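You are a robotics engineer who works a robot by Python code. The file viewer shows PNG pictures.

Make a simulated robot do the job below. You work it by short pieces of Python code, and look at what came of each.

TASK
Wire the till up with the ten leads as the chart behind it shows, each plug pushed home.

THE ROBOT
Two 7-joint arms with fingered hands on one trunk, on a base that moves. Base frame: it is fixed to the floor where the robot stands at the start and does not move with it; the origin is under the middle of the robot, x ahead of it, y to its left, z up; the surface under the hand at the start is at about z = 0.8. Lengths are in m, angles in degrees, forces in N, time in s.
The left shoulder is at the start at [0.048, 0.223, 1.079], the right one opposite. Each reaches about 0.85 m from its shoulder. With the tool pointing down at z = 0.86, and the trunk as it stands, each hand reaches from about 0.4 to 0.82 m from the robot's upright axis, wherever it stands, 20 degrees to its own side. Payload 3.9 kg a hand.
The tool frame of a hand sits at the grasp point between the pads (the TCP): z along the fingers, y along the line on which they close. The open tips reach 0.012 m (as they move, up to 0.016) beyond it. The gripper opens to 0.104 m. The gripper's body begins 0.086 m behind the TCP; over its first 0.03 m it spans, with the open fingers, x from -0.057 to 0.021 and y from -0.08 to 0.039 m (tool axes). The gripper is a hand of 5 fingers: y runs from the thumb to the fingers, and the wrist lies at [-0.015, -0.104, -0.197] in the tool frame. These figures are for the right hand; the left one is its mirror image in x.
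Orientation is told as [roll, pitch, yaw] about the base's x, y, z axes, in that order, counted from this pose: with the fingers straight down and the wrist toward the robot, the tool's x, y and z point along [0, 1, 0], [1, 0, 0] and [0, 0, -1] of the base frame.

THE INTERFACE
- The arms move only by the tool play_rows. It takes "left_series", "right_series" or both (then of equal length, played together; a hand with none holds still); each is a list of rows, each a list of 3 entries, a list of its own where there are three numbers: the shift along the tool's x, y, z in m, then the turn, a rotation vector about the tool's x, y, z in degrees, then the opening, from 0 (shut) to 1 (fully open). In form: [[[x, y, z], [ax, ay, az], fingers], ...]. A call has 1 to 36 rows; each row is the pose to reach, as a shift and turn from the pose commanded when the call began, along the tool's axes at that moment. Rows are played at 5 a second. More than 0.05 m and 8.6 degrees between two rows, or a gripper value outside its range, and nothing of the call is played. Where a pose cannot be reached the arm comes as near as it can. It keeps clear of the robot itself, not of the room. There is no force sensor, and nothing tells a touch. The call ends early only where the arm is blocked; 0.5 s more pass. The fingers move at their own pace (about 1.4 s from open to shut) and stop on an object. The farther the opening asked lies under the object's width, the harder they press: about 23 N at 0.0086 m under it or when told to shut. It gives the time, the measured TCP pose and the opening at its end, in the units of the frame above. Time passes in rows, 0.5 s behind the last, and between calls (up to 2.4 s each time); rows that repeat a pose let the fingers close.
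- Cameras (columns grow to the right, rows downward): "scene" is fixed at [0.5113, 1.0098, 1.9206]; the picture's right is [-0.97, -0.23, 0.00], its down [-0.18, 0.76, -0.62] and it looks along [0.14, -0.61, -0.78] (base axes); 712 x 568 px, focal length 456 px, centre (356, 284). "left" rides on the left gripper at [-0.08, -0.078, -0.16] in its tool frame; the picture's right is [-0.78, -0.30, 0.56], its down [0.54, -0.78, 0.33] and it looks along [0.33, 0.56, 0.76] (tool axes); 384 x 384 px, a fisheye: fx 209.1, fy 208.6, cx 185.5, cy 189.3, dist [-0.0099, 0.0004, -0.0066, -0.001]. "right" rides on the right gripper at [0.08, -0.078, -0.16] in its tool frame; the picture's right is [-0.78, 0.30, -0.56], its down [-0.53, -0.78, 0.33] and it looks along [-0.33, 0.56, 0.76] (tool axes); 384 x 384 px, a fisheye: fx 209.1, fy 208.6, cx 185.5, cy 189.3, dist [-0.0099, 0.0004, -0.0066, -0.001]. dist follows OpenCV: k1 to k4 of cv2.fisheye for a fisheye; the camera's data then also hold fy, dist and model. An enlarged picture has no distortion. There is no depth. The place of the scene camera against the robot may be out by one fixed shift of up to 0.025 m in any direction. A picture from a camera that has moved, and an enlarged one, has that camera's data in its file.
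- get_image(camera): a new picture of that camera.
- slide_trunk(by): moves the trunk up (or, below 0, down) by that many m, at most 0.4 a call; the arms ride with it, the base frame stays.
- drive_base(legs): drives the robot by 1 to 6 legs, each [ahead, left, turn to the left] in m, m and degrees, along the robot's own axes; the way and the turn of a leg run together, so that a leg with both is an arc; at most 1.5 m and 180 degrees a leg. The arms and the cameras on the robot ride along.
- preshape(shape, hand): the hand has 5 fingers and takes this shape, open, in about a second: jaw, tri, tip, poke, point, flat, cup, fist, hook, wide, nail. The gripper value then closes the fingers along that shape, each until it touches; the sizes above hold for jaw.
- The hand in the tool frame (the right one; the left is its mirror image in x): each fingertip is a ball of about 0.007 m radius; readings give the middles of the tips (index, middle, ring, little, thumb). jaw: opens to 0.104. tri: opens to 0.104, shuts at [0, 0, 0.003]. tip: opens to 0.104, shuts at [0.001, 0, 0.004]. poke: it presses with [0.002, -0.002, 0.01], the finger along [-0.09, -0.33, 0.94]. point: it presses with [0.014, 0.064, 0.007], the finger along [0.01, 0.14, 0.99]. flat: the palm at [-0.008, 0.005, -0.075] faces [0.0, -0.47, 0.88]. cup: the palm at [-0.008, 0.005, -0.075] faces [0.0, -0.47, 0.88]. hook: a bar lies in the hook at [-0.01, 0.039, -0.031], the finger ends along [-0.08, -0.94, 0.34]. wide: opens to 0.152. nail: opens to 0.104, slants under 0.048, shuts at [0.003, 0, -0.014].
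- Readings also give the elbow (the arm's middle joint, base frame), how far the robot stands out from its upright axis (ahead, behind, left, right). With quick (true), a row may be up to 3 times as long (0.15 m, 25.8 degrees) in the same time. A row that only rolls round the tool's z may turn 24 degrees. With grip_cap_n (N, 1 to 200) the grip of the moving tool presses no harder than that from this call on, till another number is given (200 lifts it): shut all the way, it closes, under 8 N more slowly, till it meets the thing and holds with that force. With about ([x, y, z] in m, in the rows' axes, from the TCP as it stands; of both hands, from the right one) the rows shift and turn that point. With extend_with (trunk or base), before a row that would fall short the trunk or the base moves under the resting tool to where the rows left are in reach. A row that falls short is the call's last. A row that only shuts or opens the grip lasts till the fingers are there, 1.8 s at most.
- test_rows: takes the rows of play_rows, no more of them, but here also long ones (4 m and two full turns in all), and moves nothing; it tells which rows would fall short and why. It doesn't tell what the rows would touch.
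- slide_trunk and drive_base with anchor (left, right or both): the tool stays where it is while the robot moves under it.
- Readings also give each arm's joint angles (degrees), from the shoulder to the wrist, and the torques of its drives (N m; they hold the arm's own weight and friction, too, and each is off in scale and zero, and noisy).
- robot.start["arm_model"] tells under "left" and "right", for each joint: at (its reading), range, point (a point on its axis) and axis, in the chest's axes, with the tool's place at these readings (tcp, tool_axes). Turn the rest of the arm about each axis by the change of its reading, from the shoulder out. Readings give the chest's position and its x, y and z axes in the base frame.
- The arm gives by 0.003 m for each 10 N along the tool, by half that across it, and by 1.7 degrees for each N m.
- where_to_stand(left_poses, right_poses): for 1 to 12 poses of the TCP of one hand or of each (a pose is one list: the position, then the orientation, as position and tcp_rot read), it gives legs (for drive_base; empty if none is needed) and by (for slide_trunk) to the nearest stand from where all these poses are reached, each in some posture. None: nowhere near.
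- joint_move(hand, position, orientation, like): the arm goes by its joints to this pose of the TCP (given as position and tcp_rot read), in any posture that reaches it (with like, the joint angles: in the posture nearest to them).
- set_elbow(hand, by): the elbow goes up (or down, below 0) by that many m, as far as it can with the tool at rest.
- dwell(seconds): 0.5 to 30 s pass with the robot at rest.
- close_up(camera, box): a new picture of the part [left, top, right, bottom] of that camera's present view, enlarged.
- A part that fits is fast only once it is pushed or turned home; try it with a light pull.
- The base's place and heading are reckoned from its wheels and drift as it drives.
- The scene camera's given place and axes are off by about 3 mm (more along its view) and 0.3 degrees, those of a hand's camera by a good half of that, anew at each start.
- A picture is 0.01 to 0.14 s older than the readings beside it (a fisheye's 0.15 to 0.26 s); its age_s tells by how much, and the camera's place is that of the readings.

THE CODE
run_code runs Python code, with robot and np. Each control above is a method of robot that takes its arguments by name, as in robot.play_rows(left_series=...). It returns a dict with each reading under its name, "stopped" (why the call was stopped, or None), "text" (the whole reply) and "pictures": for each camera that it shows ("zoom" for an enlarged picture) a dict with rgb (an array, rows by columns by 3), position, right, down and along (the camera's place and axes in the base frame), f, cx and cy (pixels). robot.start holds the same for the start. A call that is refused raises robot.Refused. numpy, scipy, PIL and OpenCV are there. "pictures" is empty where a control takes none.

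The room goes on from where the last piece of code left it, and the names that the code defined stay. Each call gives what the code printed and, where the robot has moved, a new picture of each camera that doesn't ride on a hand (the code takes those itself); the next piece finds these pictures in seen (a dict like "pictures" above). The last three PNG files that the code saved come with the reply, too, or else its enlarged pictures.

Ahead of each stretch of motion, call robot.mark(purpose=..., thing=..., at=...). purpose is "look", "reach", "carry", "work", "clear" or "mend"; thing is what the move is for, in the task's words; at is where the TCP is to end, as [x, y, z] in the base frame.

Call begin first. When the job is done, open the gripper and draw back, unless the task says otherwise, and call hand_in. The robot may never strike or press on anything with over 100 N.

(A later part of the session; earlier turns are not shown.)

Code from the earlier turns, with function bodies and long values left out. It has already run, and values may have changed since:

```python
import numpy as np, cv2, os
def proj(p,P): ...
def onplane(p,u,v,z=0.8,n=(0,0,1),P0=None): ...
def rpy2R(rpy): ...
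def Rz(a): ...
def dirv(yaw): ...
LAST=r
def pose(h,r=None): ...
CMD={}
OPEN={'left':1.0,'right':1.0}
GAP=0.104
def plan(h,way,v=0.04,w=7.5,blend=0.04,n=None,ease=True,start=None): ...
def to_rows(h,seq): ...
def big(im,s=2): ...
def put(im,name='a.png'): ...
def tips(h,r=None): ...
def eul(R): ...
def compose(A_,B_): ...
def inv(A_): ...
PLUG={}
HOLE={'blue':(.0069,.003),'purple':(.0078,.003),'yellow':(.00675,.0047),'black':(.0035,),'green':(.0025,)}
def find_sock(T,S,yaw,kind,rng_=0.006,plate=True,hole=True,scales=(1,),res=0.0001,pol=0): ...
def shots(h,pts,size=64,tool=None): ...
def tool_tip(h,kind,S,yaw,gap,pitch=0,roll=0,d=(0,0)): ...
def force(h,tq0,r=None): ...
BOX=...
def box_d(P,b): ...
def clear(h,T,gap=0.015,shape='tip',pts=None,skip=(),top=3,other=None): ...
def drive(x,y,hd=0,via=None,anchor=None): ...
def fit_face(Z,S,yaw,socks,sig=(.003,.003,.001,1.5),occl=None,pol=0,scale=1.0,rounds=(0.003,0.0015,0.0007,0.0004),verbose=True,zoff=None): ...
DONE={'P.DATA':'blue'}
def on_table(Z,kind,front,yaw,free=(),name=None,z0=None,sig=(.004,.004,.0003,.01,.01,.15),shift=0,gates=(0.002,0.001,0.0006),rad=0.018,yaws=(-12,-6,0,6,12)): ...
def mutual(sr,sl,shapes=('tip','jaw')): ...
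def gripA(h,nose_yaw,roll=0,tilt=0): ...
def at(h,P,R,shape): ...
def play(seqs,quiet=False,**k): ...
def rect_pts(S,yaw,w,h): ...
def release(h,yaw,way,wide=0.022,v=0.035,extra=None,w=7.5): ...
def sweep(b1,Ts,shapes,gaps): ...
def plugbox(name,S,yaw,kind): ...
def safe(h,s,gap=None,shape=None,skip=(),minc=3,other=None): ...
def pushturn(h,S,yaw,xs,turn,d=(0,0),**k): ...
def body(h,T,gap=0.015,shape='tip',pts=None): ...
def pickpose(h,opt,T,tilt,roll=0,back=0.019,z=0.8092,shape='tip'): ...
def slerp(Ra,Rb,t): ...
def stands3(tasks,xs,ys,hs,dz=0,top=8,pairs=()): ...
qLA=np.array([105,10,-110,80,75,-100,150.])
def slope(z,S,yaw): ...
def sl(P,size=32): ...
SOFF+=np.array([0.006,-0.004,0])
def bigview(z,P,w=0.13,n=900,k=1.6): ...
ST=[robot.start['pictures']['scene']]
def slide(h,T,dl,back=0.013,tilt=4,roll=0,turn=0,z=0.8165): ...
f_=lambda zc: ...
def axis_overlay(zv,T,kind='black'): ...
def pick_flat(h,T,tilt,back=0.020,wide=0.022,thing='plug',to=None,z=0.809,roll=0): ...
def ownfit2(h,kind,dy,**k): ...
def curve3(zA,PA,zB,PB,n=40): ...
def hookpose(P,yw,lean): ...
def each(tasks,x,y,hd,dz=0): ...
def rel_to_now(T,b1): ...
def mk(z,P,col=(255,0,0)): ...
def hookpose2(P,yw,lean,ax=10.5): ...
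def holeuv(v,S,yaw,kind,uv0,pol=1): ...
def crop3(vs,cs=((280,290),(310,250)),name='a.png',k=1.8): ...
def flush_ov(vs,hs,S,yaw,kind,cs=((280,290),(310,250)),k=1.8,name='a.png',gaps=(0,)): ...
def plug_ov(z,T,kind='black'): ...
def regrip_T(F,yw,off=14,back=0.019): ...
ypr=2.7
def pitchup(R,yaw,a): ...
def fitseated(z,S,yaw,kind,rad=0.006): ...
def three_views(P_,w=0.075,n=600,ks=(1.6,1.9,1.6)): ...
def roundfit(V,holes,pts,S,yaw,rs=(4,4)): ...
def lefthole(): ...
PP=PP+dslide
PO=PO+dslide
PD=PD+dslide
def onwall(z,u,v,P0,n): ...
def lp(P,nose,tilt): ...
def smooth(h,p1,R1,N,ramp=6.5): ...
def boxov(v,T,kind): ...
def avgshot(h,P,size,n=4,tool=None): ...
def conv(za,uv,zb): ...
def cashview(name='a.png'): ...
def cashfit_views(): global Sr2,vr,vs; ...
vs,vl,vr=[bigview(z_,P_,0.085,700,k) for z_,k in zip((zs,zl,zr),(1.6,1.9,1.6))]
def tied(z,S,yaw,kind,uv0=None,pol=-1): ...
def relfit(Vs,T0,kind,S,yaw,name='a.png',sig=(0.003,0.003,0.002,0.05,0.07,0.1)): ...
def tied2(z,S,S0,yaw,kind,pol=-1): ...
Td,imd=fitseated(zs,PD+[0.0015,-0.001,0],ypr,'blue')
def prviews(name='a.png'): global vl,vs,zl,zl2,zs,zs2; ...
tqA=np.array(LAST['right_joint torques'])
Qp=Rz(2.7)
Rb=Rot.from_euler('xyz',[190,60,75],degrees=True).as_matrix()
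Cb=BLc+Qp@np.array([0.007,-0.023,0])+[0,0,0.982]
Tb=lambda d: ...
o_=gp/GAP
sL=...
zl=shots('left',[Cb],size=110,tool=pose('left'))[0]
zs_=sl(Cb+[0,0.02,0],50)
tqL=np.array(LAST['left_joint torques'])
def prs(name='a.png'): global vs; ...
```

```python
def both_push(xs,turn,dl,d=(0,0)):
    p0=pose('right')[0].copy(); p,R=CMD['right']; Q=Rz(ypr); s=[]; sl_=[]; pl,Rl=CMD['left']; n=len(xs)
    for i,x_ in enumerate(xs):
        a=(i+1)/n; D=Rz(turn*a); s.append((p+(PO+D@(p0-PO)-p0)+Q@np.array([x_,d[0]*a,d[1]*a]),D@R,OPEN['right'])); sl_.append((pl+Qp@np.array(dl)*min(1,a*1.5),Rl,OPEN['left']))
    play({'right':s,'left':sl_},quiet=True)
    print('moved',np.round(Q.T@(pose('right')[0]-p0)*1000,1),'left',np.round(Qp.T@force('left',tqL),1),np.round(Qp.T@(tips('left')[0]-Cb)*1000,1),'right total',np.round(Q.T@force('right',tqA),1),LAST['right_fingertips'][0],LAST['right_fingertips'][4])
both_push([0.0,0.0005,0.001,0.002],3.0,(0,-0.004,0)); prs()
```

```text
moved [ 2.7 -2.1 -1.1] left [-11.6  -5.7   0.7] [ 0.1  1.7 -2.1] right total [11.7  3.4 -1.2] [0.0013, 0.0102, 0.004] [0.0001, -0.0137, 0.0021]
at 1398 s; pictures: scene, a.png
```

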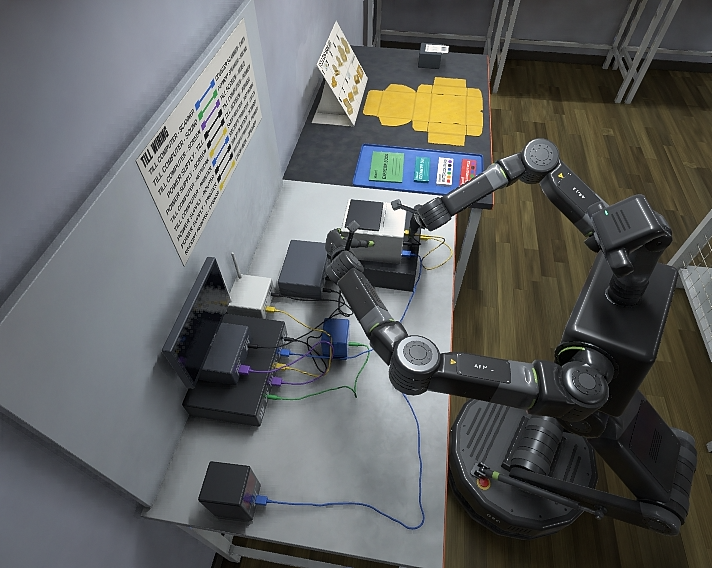

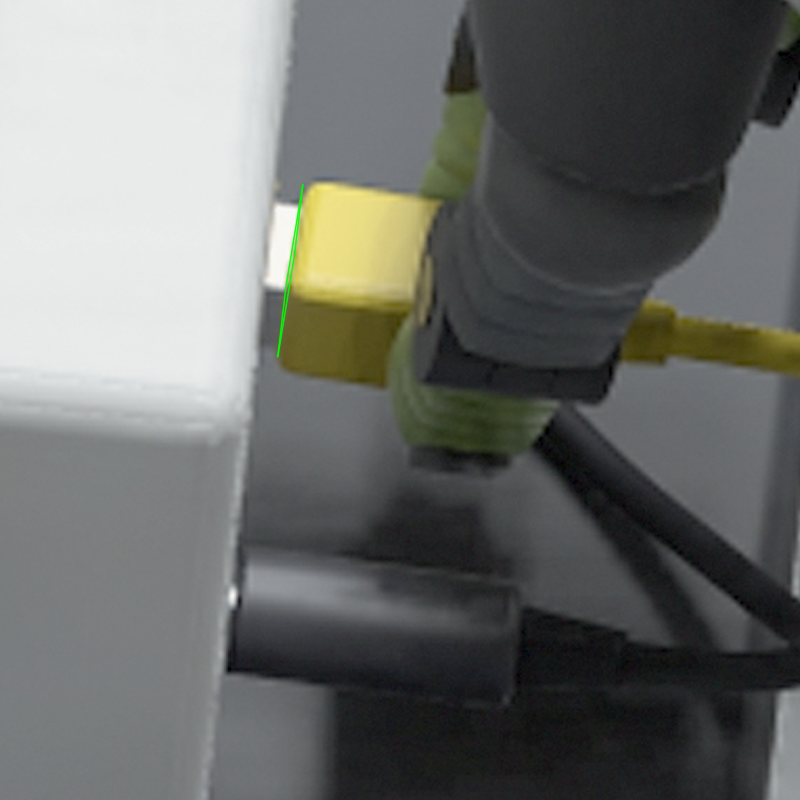

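```python
both_push([0.001,0.002,0.003],1.5,(-0.0005,-0.001,0)); prs()
```

```text
moved [ 1.4 -0.1  0.3] left [-11.6  -7.7   0.7] [ 0.4  2.  -1.5] right total [13.6  2.6 -1.7] [0.0013, 0.0102, 0.004] [0.0013, -0.0131, 0.0021]
at 1399 s; pictures: scene, a.png
```

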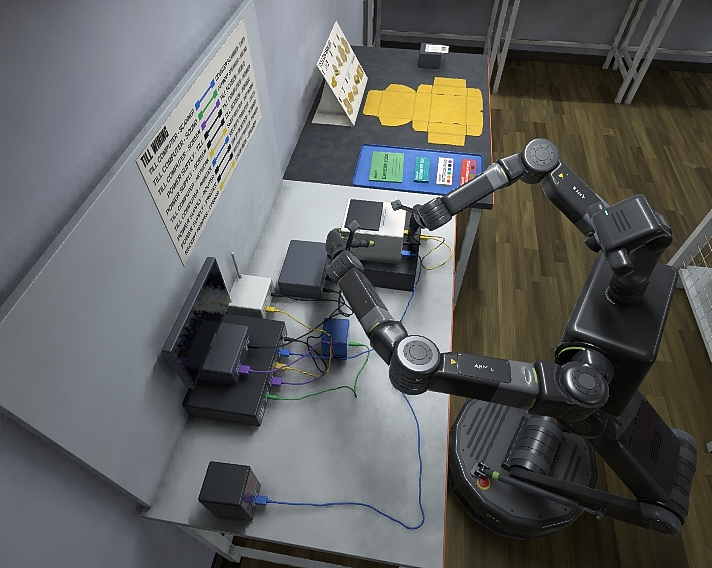

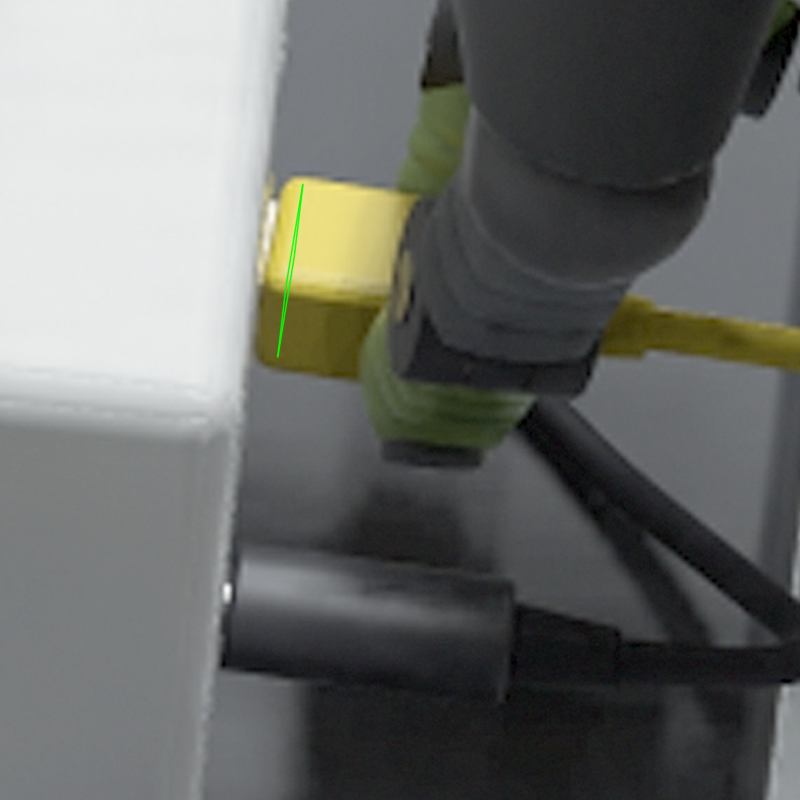

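```python
both_push([0.001,0.002,0.0025],1.0,(-0.002,-0.0005,0)); prs()
```

```text
moved [ 2.3 -1.   0.1] left [-13.6  -5.8   0.9] [ 1.7  0.9 -1.7] right total [16.8  3.7 -2. ] [0.0013, 0.0102, 0.004] [0.0013, -0.0131, 0.0021]
at 1400 s; pictures: scene, a.png
```

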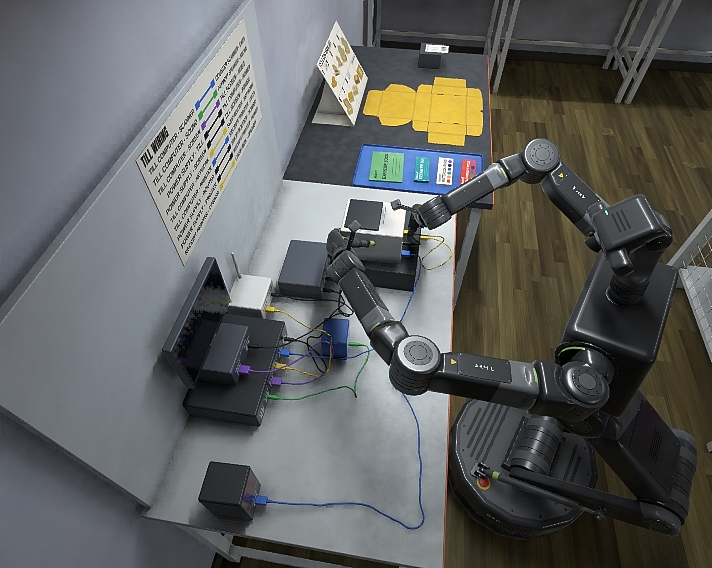

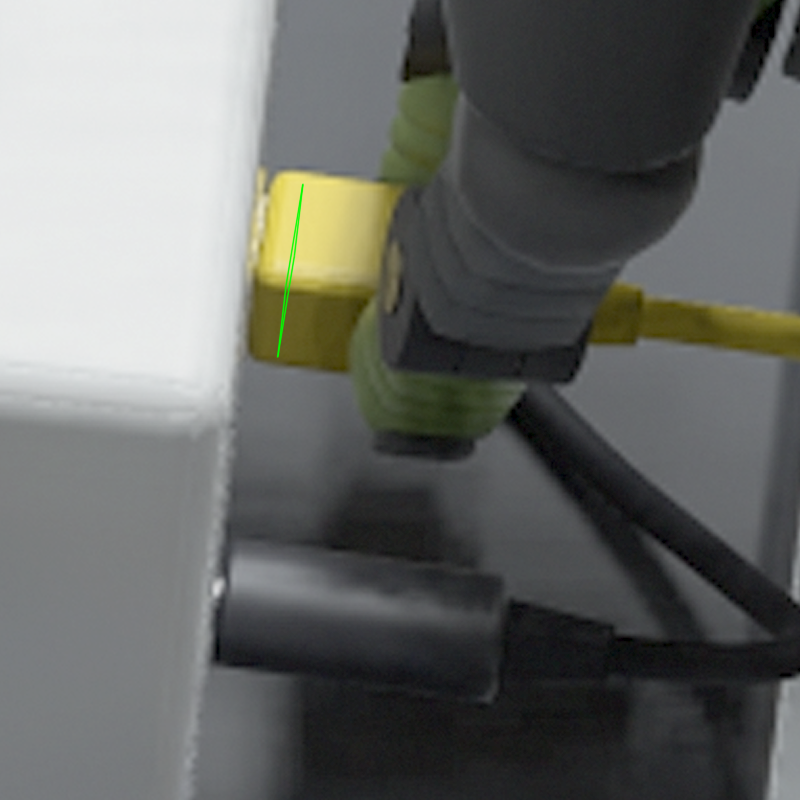

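```python
def avgscene(P,size=24,n=4):
    Zs=[sl(P,size) for _ in range(n)]; z=dict(Zs[0]); z['rgb']=np.mean([q['rgb'].astype(float) for q in Zs],0).astype(np.uint8); return z
o2=Td[0]-PD
ims=[bigview(avgscene(S_+o2),S_+o2+d_,0.026,500,1.5)['rgb'] for S_,d_ in ((PO,np.array([0.002,-0.003,0])),(PP,np.array([0.0,-0.003,0])),(PD,np.array([-0.002,-0.003,0])))]
put(np.hstack(ims),'a.png')
```

```text
at 1400 s; pictures: a.png
```

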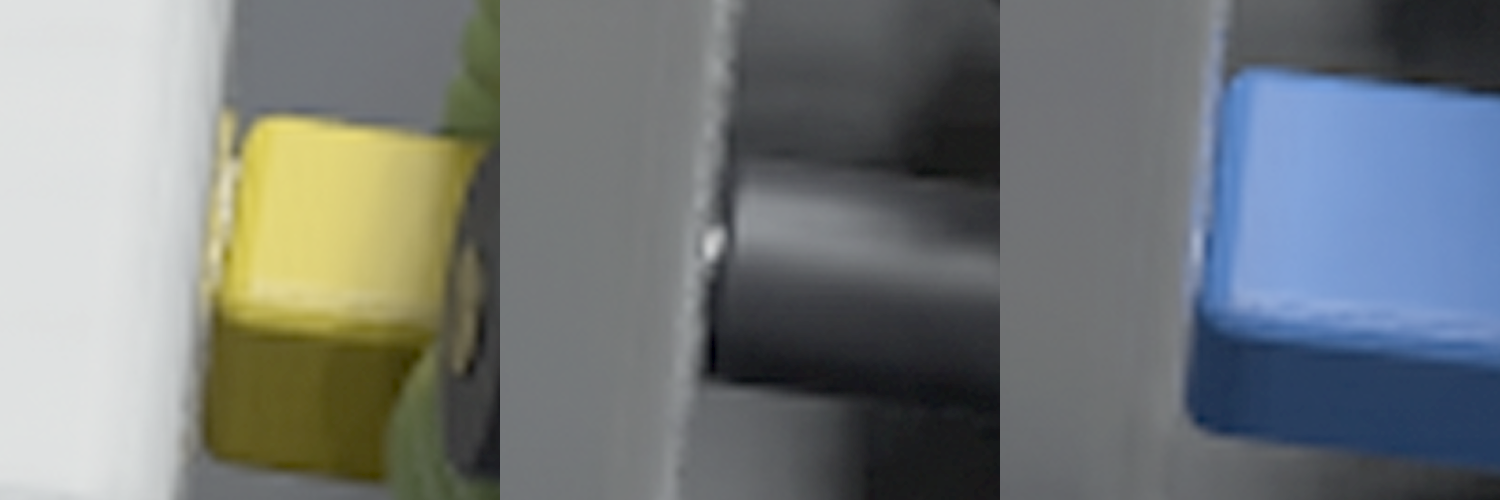

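```python
zs=sl(PP-dirv(ypr)*0.015,40); o_s=PD-Td[0]
Tdn,imd=fitseated(zs,Td[0]+[-0.002,-0.002,0],4.5,'blue'); print('DATA now',Tdn[0]+o_s,eul(Tdn[1]))
ypr2=4.6; PD2=Tdn[0]+o_s; PP2=PD2-dirv(ypr2+90)*0.045; PO2=PD2-dirv(ypr2+90)*0.09; print(PO2,PP2)
pin=(tips('right')[0]+tips('right')[4])/2; print('pinch rel PO2',Rz(-ypr2)@(pin-PO2)*1000, 'hand',LAST['right_tcp_rot'],'lag',Rz(-ypr2)@(pose('right')[0]-CMD['right'][0])*1000)
zr=shots('right',[PP2-dirv(ypr2)*0.015],size=120,tool=pose('right'))[0]; put(zr['rgb'],'a.png')
```

```text
DATA now [0.5685 0.0829 0.9087] [ 0.6 -0.3  3.9]
[ 0.5757 -0.0068  0.9087] [0.5721 0.038  0.9087]
pinch rel PO2 [-13.2001   4.7311   2.5112] hand [12.9, -1.0, -86.4] lag [-4.4678 -0.714  -1.0266]
at 1400 s; pictures: a.png
```

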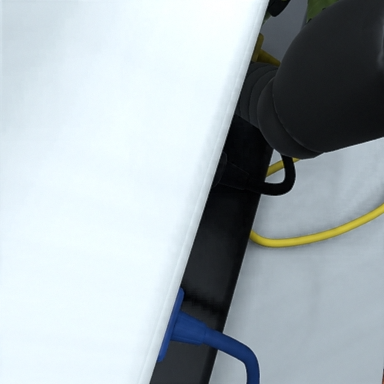

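```python
DONE['P.OPENER']='yellow'
Q=Rz(ypr2); pa=pose('right')[0].copy(); p,R=CMD['right']; Rn=rpy2R([0,0,0]); Rn=gripA('right',ypr2,0,13)
pin=(tips('right')[0]+tips('right')[4])/2
Tn=at('right',pin+Q@np.array([-0.004,0.045,0.0]),Rn,'tip'); w_=0.022/GAP
sR=[(pa+Q@np.array([-0.002,0,0]),R,0.0),(pa+Q@np.array([-0.003,0,0]),R,0.0),(pa+Q@np.array([-0.004,0,0]),R,w_)]
sR+=plan('right',[(pa+Q@np.array([-0.008,0,0.024]),R,w_,0.008),(Tn[0]+Q@np.array([-0.004,0,0.024]),Rn,w_,0.008),(Tn[0],Rn,w_)],start=sR[-1],v=0.02)
pl,Rl=CMD['left']; sL=[(pl+Qp@np.array([0.008,0.005,0])*min(1,(i+1)/2),Rl,OPEN['left']) for i in range(len(sR))]
BOX['printer']=(tuple((PD2+Q@np.array([0.003,0.027,0]))[:2]),ypr2,0.177,0.136,0.886,1.003)
plugbox('pdata',PD2+[0.003,0.0045,0.002],ypr2,'blue'); plugbox('ppower',PP2+[0.003,0.0045,0.002],ypr2,'black'); plugbox('popener',PO2+[0.003,0.0045,0.002],ypr2,'yellow')
safe('right',sR[2:],minc=1)
for k_ in ('pl_pdata','pl_ppower','pl_popener','printer'): print(k_,min(round(1000*float((box_d(body('right',s_[:2],0.022,'tip')[0][:,:3],BOX[k_])-body('right',s_[:2],0.022,'tip')[0][:,3]).min()),1) for s_ in sR[3:]))
```

```text
right 8 rows; clear (2.8, 'pl_popener', 'thumb', 0) q [ 122.   13. -116.   86.   80.  -90.  140.] OK
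pl_pdata 4.5
pl_ppower 4.1
pl_popener 2.8
printer 11.8
at 1400 s; pictures: scene
```

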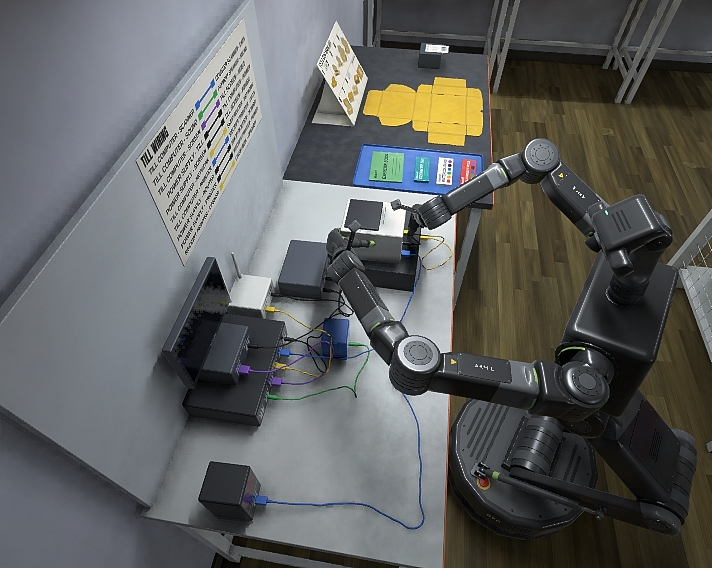

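```python
sR=sR[:3]+plan('right',[(pa+Q@np.array([-0.008,0,0.026]),R,w_,0.008),(Tn[0]+Q@np.array([-0.004,0,0.026]),Rn,w_,0.008),(Tn[0],Rn,w_)],start=sR[2],v=0.012)
sL=[(pl+Qp@np.array([0.008,0.005,0])*min(1,(i+1)/2),Rl,OPEN['left']) for i in range(len(sR))]
robot.mark(purpose='reach',thing='black lead plug in the printer POWER',at=[float(v) for v in Tn[0]])
play({'right':sR,'left':sL},quiet=True)
print('left',np.round(Qp.T@force('left',tqL),1),'right',np.round(Q.T@force('right',tqA),1),[np.round(Q.T@(t-PP2)*1000,1) for t in tips('right')[[0,4]]]); prs()
```

```text
left [-7.2 -2.2  0.4] right [-1.  -0.6  0.6] [array([-16.9, -10.7,   2.1]), array([-16.8,  25.2,   2.9])]
at 1404 s; pictures: scene, a.png
```

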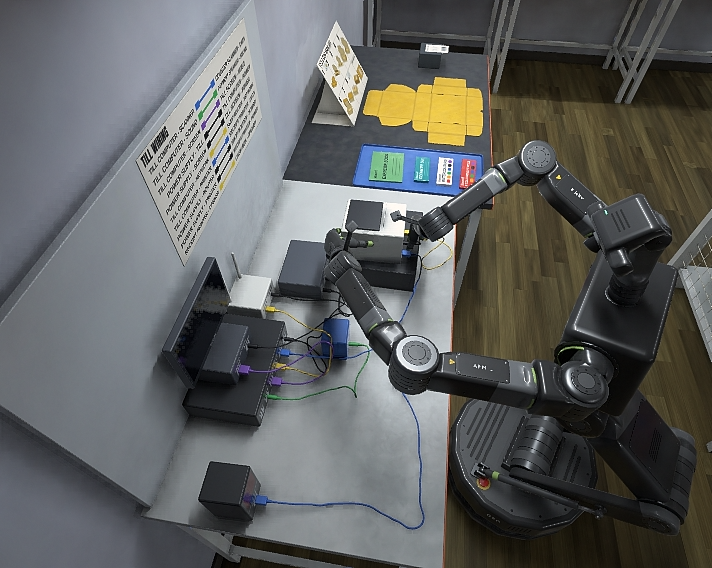

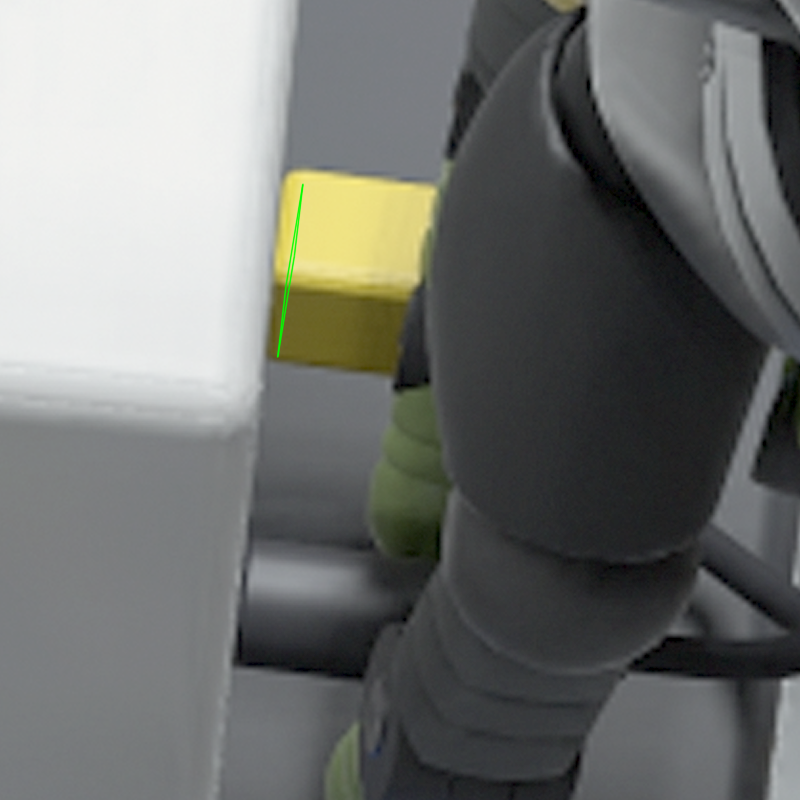

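```python
robot.mark(purpose='work',thing='black lead plug in the printer POWER',at=[float(v) for v in Tn[0]])
p,R=CMD['right']; p=p+Q@np.array([-0.001,-0.002,-0.0005])
play({'right':[(p,R,w_),(p,R,0.0),(p,R,0.0)]},quiet=True,grip_cap_n=200)
print('closed',LAST['right_finger_gap'],'right',np.round(Q.T@force('right',tqA),1),[np.round(Q.T@(t-PP2)*1000,1) for t in tips('right')[[0,4]]])
PO_,ypr_=PO.copy(),ypr; PO=PP2+[0.001,0.0045,0.002]; ypr=ypr2
both_push([0.002,0.004,0.006],-1.0,(-0.004,-0.002,0)); PO,ypr=PO_,ypr_
def blk(name='a.png'):
    P_=PP+o2+np.array([-0.006,-0.003,0]); v=bigview(avgscene(P_),P_,0.045,800,1.7); put(v['rgb'],name); return v
vb=blk()
```

```text
closed 0.0089 right [-0.4  0.2 -0.4] [array([-16.8,  -7.9,   1. ]), array([-19. ,  11.3,   2. ])]
moved [ 0.8 -0.2 -0.5] left [-8.9 -5.6  0.2] [-0.1  2.1 -1. ] right total [10.1  0.8 -1.5] [0.0018, 0.012, 0.0042] [-0.0021, -0.0067, 0.0016]
at 1407 s; pictures: scene, a.png
```

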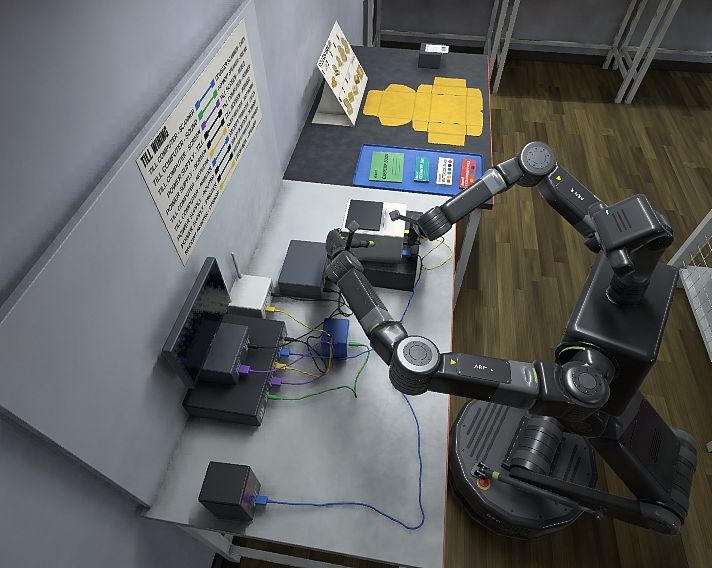

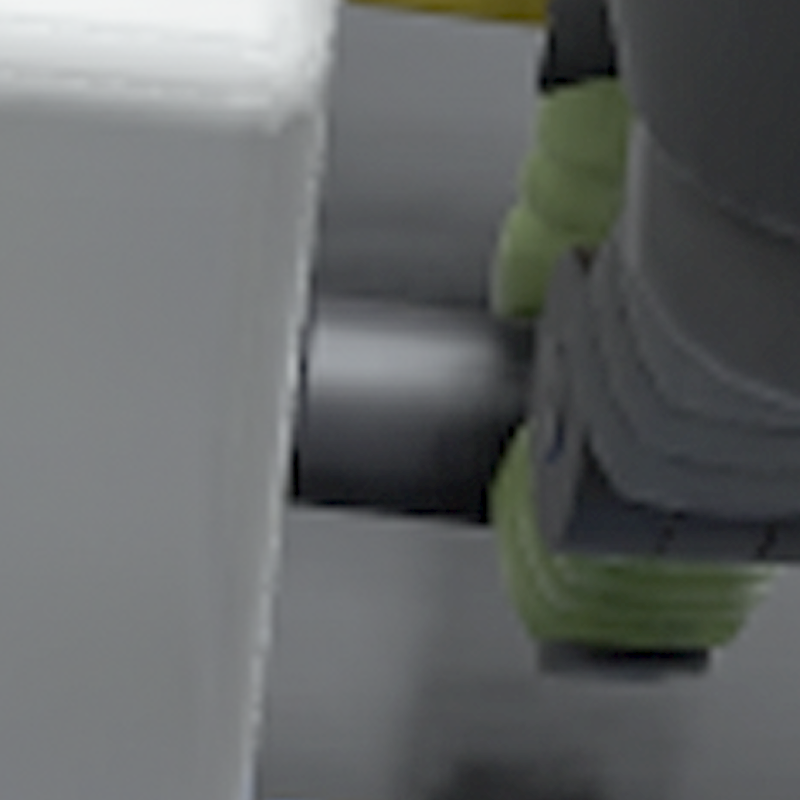

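```python
PO_,ypr_=PO.copy(),ypr; PO=PP2+[0.001,0.0045,0.002]; ypr=ypr2
both_push([0.0015,0.003,0.004],-0.5,(-0.003,0.0,0)); PO,ypr=PO_,ypr_
vb2=blk(); put(np.hstack([vb['rgb'],vb2['rgb']]),'a.png')
```

```text
moved [ 3.8 -0.1  2.4] left [-12.   -4.4   1.2] [ 0.2  2.1 -2.1] right total [14.9  1.8 -2.3] [0.0018, 0.012, 0.0042] [-0.0035, -0.0069, 0.0016]
at 1408 s; pictures: scene, a.png
```

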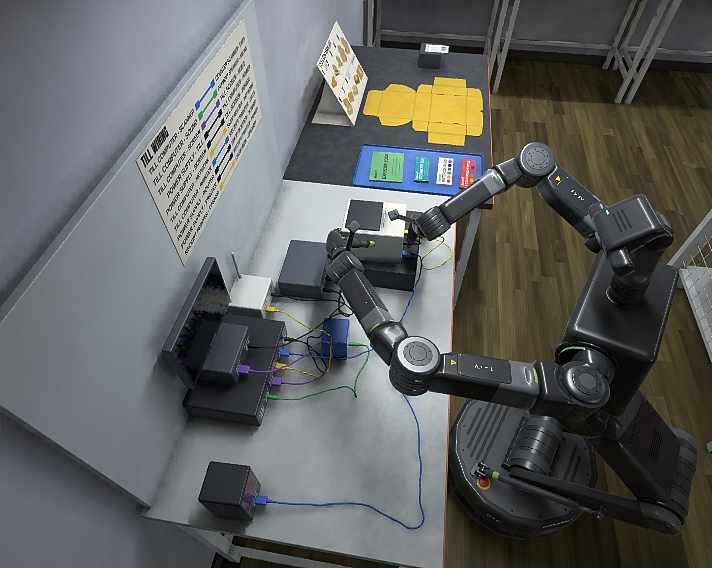

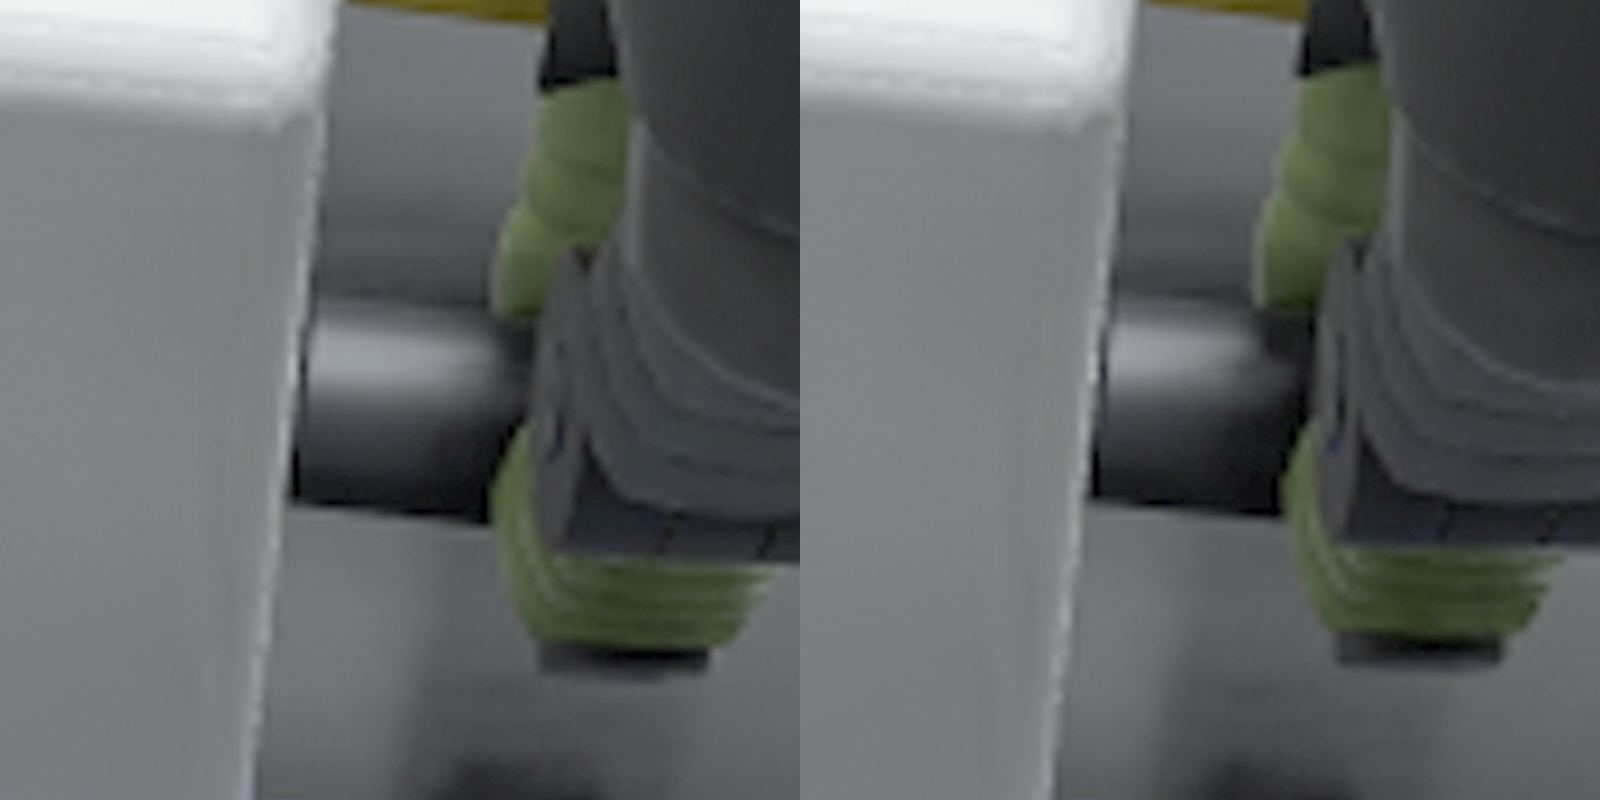

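```python
print(BOX['comp'],BOX['pl_sound'],BOX['scanner'],BOX['speaker'],BOX['scrbase'],BOX['panel'])
zs=sl(np.array([0.82,0.6,0.826]),40); put(zs['rgb'],'a.png')
SS=np.array([0.826,0.62,0.8257]); ys=4.4
X=find_sock([zs],SS,ys,'blue',rng_=0.02,pol=1)[0]; c_=np.array(zs['position']); X=c_+(X-c_)*(SS[2]-c_[2])/(X[2]-c_[2])
SS,ys_=fit_face([zs],X,ys,[(0,'blue')],pol=1,sig=(.003,.003,.0002,1.0))
TA=(np.array([0.527,0.445,0.808]),Rz(-44.5))
for tilt in (13,20):
    Tpk=pickpose('left','A',TA,tilt,back=0.018,z=0.809); PLUG['left']=compose(inv(Tpk),TA)
    Tins=tool_tip('left','blue',SS,ys,-0.009); Tst=tool_tip('left','blue',SS,ys,0.04); print(tilt,clear('left',Tins,0.015,'tip'))
    tasks=[('left',Tpk,'tip',qLA),('left',Tins,'tip',qLA),('left',Tst,'tip',qLA)]
    stands3(tasks,[0.09,0.13,0.17],[0.2,0.26,0.32,0.38],[-10,0,10,20],top=5)
```

```text
((np.float64(0.8223154049735564), np.float64(0.6492293906038138)), 4.4, 0.192, 0.278, 0.8, 0.87) ((np.float64(0.7915436428642946), np.float64(0.579825507895185)), 4.4, 0.036, 0.011, np.float64(0.8202), np.float64(0.8311999999999999)) ((np.float64(0.7680810345058364), np.float64(0.8572449178162316)), 3.8, 0.09, 0.077, 0.8, 0.943) ((np.float64(0.6566395255658641), np.float64(0.4115309575217003)), 10.5, 0.069, 0.077, 0.8, 0.894) ((np.float64(0.8952810345058364), np.float64(0.5842449178162317)), 4, 0.1, 0.138, 0.868, 0.936) ((np.float64(0.9612810345058362), np.float64(0.6452449178162318)), 4, 0.018, 0.264, 0.93, 1.112)
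face [0.8263 0.6182 0.8257] yaw 4.5 moved mm [ 0.  0. -0.] n 220 rms 0.11
13 [(7.5, 'pl_sound', 'thumb'), (8.0, 'comp', 'index'), (19.3, 'table', 'index')]
15 [0.09 0.38 0.  ] [15. 27. 24.] [183. 133. 145.] q7 [157. 126. 141.]
14 [ 0.13  0.38 10.  ] [14. 18. 26.] [183. 131. 146.] q7 [157. 123. 142.]
10 [ 0.13  0.32 10.  ] [10. 26. 26.] [177. 132. 144.] q7 [147. 124. 138.]
10 [ 0.17  0.32 20.  ] [10. 17. 25.] [180. 130. 144.] q7 [149. 121. 138.]
10 [0.09 0.32 0.  ] [10. 29. 27.] [178. 132. 144.] q7 [147. 124. 138.]
20 [(7.2, 'pl_sound', 'thumb'), (8.7, 'comp', 'index'), (19.4, 'table', 'index')]
12 [ 0.13  0.38 10.  ] [12. 24. 22.] [171. 132. 143.] q7 [160. 138. 150.]
12 [0.09 0.38 0.  ] [12. 29. 22.] [172. 133. 143.] q7 [160. 139. 150.]
11 [ 0.17  0.38 20.  ] [11. 15. 22.] [171. 129. 143.] q7 [159. 134. 150.]
11 [ 0.09  0.26 10.  ] [11. 12. 33.] [160. 118. 134.] q7 [133. 115. 135.]
11 [ 0.13  0.26 20.  ] [11. 13. 30.] [150. 118. 133.] q7 [131. 114. 133.]
at 1408 s; pictures: a.png
```

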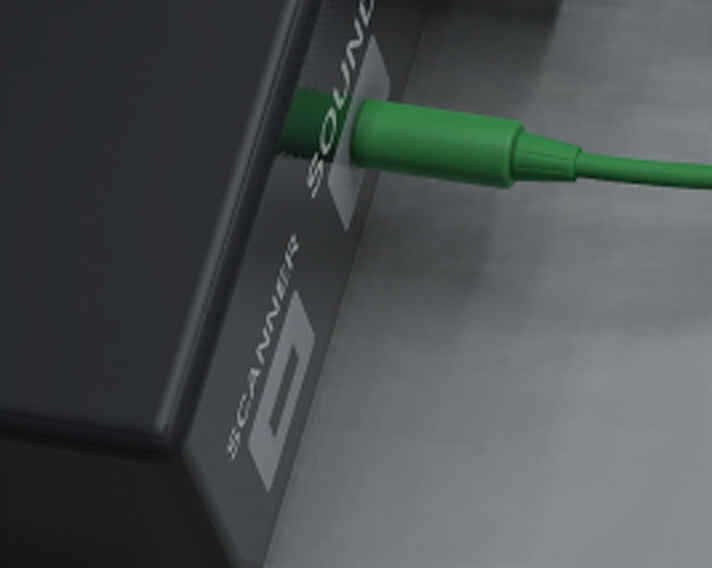

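```python
b1=(0.10,0.38,3)
Tpk=pickpose('left','A',TA,13,back=0.018,z=0.809); Hl=(Tpk[0]+[0,0,0.115],Tpk[1]); Tl=rel_to_now(Hl,b1)
Hr=(np.array([0.52,0.08,1.06]),rpy2R([0,0,0])); Tr=rel_to_now(Hr,b1); print(Tl[0],Tr[0])
sweep(b1,{'right':Tr,'left':Tl},{'right':'tip','left':'tip'},{'right':0.024,'left':0.028})
pa=pose('right')[0].copy(); R=CMD['right'][1]
sR=release('right',ypr2,[(pa+np.array([-0.06,-0.01,0.09]),slerp(R,Tr[1],0.15),0.022/GAP,0.04),(Tr[0],Tr[1],0.022/GAP)],wide=0.022,v=0.035)
sL0=[(Tb((0.0,0,0))[0],Rb,o_),(Tb((0.010,0.002,0))[0],Rb,o_)]
sL=sL0+plan('left',[(Tb((0.014,0.07,0.015))[0],Rb,o_,0.03),((0.60,0.27,1.0),slerp(Rb,Tl[1],0.55),0.5,0.05),(Tl[0],Tl[1],0.028/GAP)],start=sL0[-1],v=0.035,w=7)
print(len(sR),len(sL))
while len(sR)<len(sL): sR.append(sR[-1])
safe('right',sR[2:],minc=1); safe('left',sL[1:],minc=1); mutual(sR,sL,('tip','tip'))
print(robot.test_rows(left_series=to_rows('left',sL),right_series=to_rows('right',sR))['text'][:300])
```

```text
[0.4381 0.2468 0.9273] [ 0.2971 -0.1045  1.06  ]
sweep right (55.2, 'printer', 'index')
sweep left (116.6, 'table', 'index')
15 16
right 14 rows; clear (6.9, 'pl_ppower', 'thumb', 0) q [ 152.   76. -107.  125.   91.  -88.   50.] OK
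left 15 rows; clear (8.0, 'printer', 'index', 0) q [ 156.    5. -132.  128.   92.  -60.  154.] OK
mutual (88.2, 'other thumb', 'cam')
every row is in reach
left fingertips at the last pose, as now bent (base frame): [[0.489, 0.268, 0.922], [0.427, 0.264, 0.969], [0.418, 0.279, 0.974], [0.412, 0.29, 0.978], [0.387, 0.226, 0.923]]
right fingertips at the last pose, as now bent (base frame): [[0.308, -0.107, 1.055], [0.292, -0.109, 1
at 1408 s; pictures: scene
```

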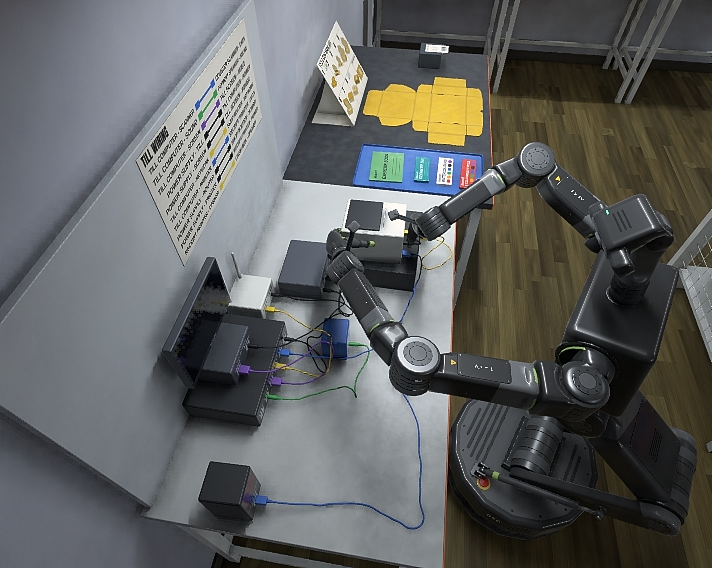

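```python
robot.mark(purpose='clear',thing='receipt printer and its plugs',at=[float(v) for v in Tr[0]])
play({'right':sR,'left':sL},quiet=True); print(LAST['stopped'])
ims=[bigview(avgscene(S_+o2),S_+o2+d_,0.05,500,1.5)['rgb'] for S_,d_ in ((PO,np.array([-0.008,-0.003,0])),(PP,np.array([-0.01,-0.003,0])),(PD,np.array([-0.012,-0.003,0])))]
put(np.hstack(ims),'a.png')
zr=shots('right',[PP2],size=72,tool=pose('right'))[0]; zl=shots('left',[PP2],size=100,tool=pose('left'))[0]; put(np.hstack([big(zr['rgb'],2),big(zl['rgb'],2)]),'b.png')
```

```text
None
at 1412 s; pictures: scene, a.png, b.png
```

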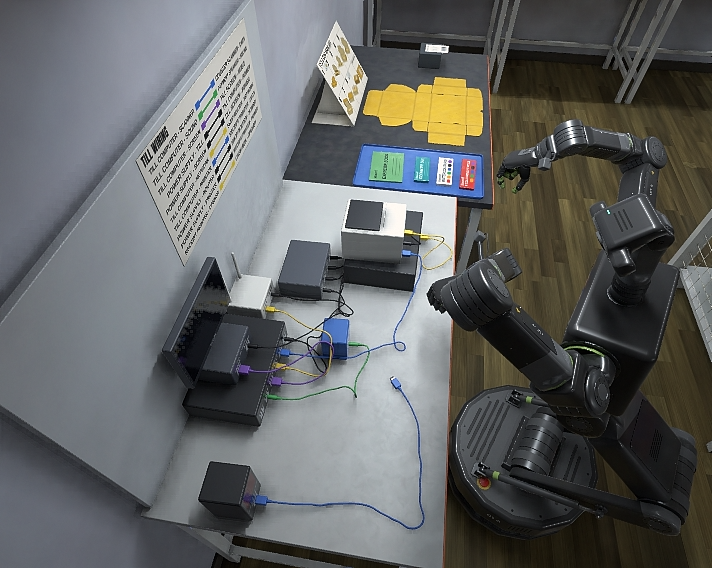

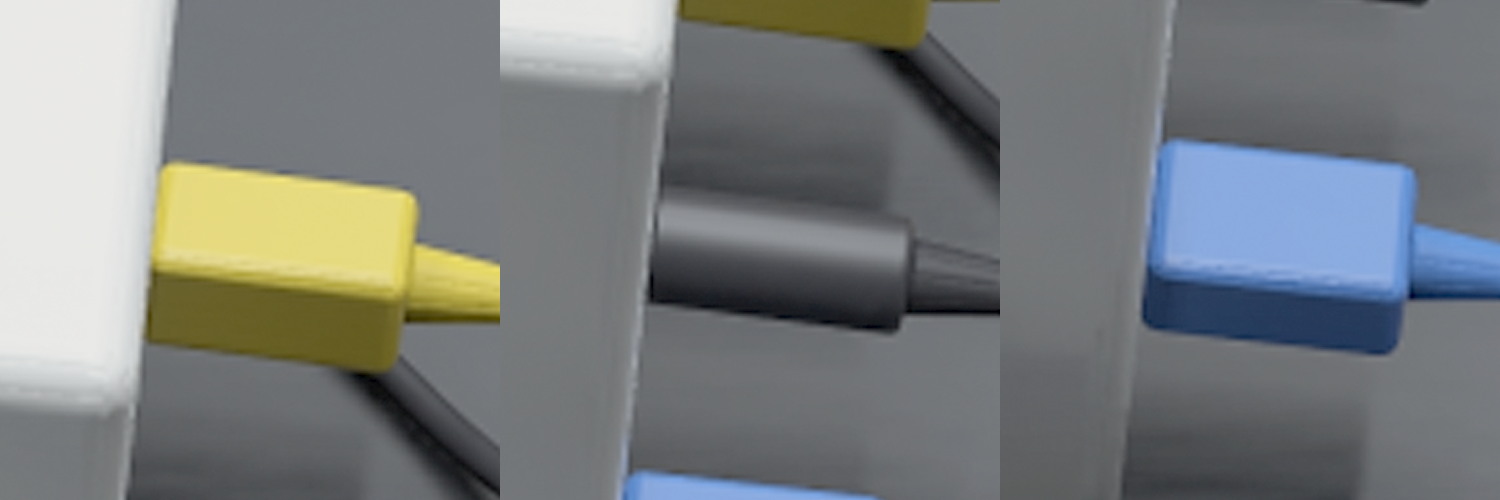

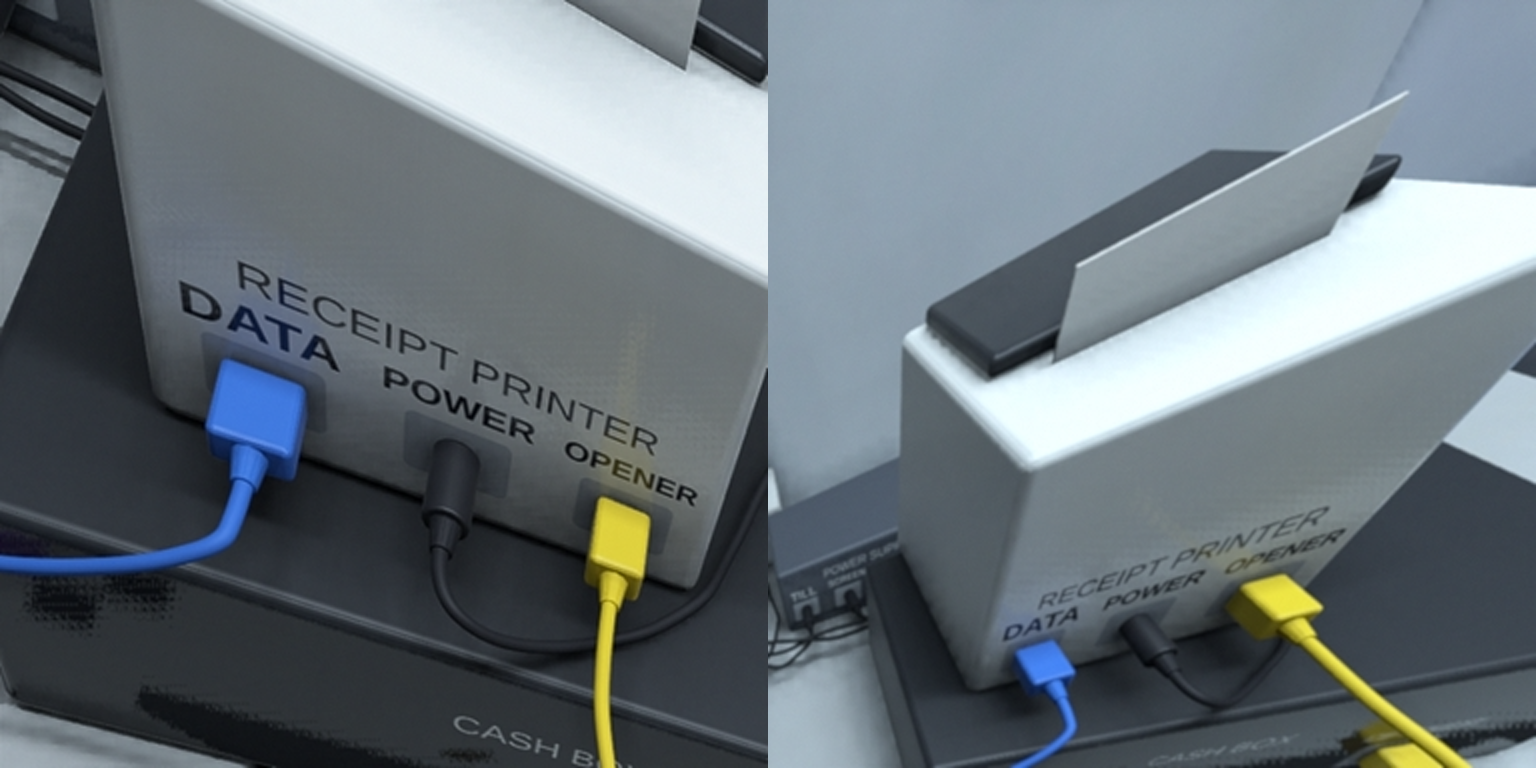

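```python
zs=sl(np.array([0.72,0.55,0.82]),130); put(zs['rgb'],'a.png')
z0=ST[0]; print(z0['rgb'].shape)
u,v=proj(z0,np.array([0.72,0.55,0.82])-SOFF); im=z0['rgb'][int(v)-52:int(v)+52,int(u)-65:int(u)+65]; put(cv2.resize(im,(712,568),interpolation=cv2.INTER_CUBIC),'b.png')
```

```text
(568, 712, 3)
at 1412 s; pictures: a.png, b.png
```

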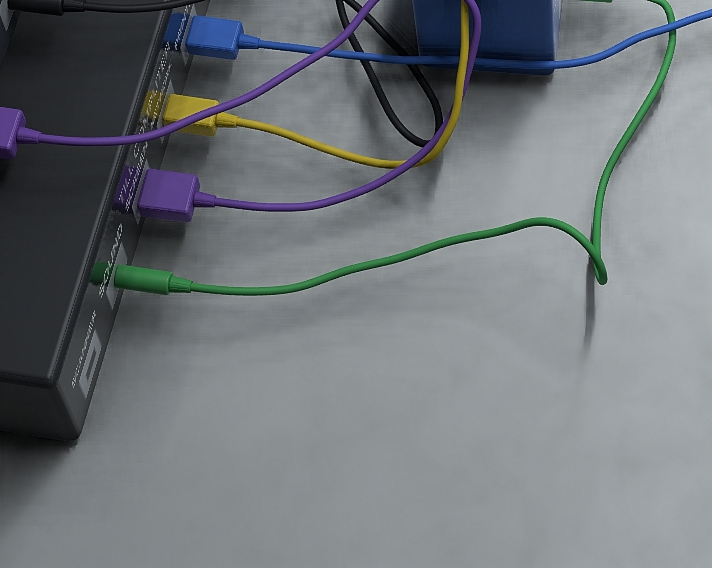

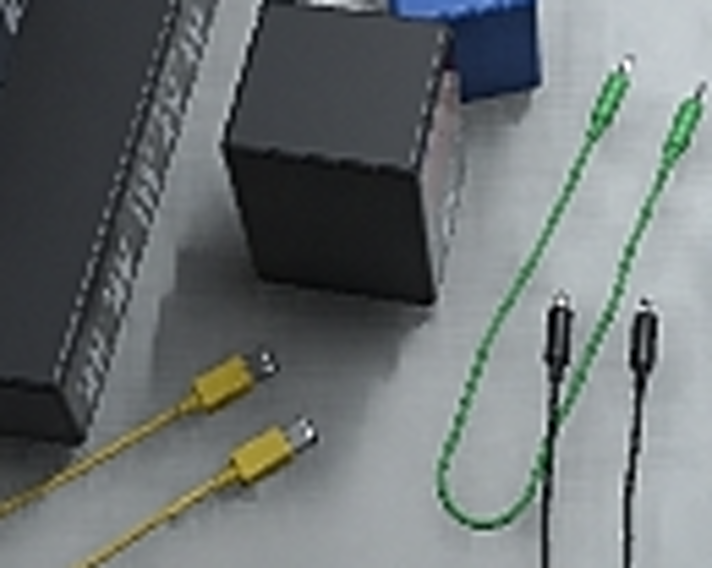

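```python
def st_pt(px,py,z_):
    return onplane(z0,int(u)-65+(px+0.5)*130/712-0.5,int(v)-52+(py+0.5)*104/568-0.5,z_)+SOFF
bl0=st_pt(260,279,0.8025); fl0=st_pt(436,305,0.8025); print('start back-left',bl0,'front-left',fl0, 'PC corner start',st_pt(82,443,0.8025),'now',onplane(zs,78,441,0.8025))
for z_ in (0.93,0.943): print(z_,[np.round(st_pt(*q,z_)[:2],4) for q in [(222,147),(419,174),(453,28),(263,3)]])
for nm,L,z_ in [('green',[(190,287),(280,290),(360,267),(450,240),(540,221),(590,245),(604,280),(598,220),(625,140),(668,50)],0.805),('purple',[(215,202),(290,208),(360,193),(420,155)],0.82),('yellow',[(238,121),(310,142),(390,163),(440,145)],0.812)]:
    print(nm,[np.round(onplane(zs,*q,z_)[:2],3).tolist() for q in L])
zr=shots('left',[np.array([0.70,0.53,0.83])],size=120,tool=pose('left'))[0]; put(big(zr['rgb'],2),'a.png'); zL_=zr
```

```text
start back-left [0.7737 0.5481 0.8025] front-left [0.688  0.5418 0.8025] PC corner start [0.8281 0.6439 0.8025] now [0.8259 0.6461 0.8025]
0.93 [array([0.7775, 0.5455]), array([0.6894, 0.5385]), array([0.6944, 0.4642]), array([0.7828, 0.4713])]
0.943 [array([0.7737, 0.5517]), array([0.6868, 0.5447]), array([0.6918, 0.4714]), array([0.779 , 0.4784])]
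green [[0.8, 0.564], [0.757, 0.555], [0.724, 0.535], [0.685, 0.512], [0.645, 0.492], [0.619, 0.499], [0.608, 0.515], [0.618, 0.485], [0.615, 0.44], [0.604, 0.386]]
purple [[0.798, 0.525], [0.762, 0.52], [0.731, 0.505], [0.709, 0.479]]
yellow [[0.803, 0.477], [0.765, 0.48], [0.723, 0.482], [0.702, 0.467]]
at 1412 s; pictures: a.png
```

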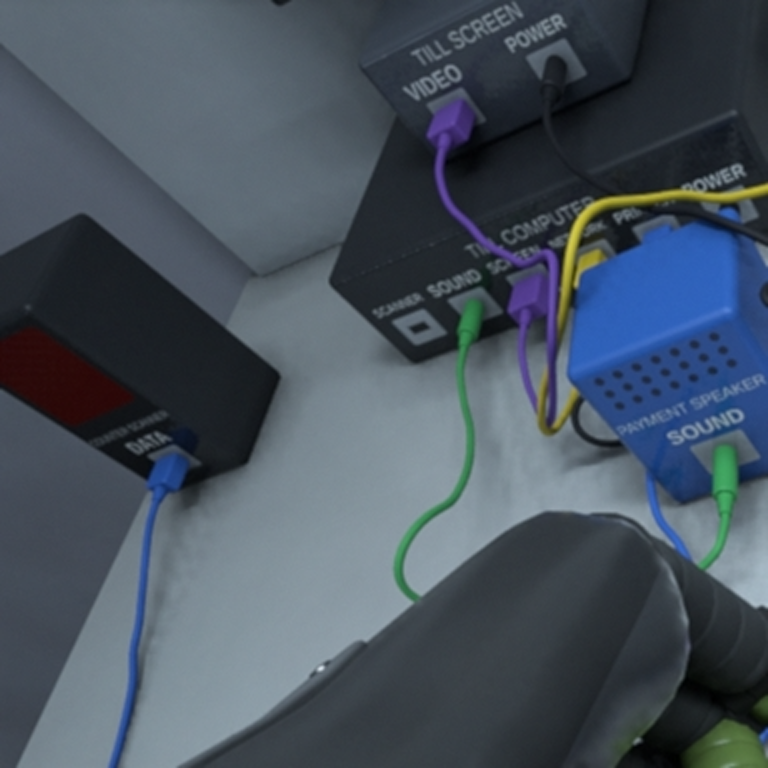

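```python
SCN0=np.array([0.7338,0.509,0.8025]); SCN0_S=SCN0-SOFF
TAs=on_table([sl(TA[0],26)],'blue',TA[0][:2],-44.5,name='b.png',z0=0.8025,rad=0.015)
robot.mark(purpose='reach',thing='blue lead plug for the computer SCANNER',at=[float(v) for v in Hl[0]])
drive(*b1); print(LAST['left_position'],LAST['left_joint angles'])
zl=shots('left',[TAs[0]-TAs[1][:,0]*0.01],size=72,tool=pose('left'))[0]
TAn=on_table([zl],'blue',TAs[0][:2],-44.5,name='a.png',z0=0.8025,rad=0.02); print(TAn[0]-TAs[0])
```

```text
blue front [0.5229 0.4456 0.8079] rpy [ -1.    0.2 -45.6] (620, 0.15, array([], dtype=float64)) {}
base [0.101, 0.3799, 3.5] None
[0.5113, 0.4666, 0.9264] [142.7, 14.3, -120.3, 127.9, 85.2, -77.6, 153.5]
blue front [0.5237 0.4555 0.8078] rpy [  0.4   0.1 -45.2] (315, 0.22, array([], dtype=float64)) {}
[ 0.0008  0.01   -0.    ]
at 1414 s; pictures: scene, b.png, a.png
```

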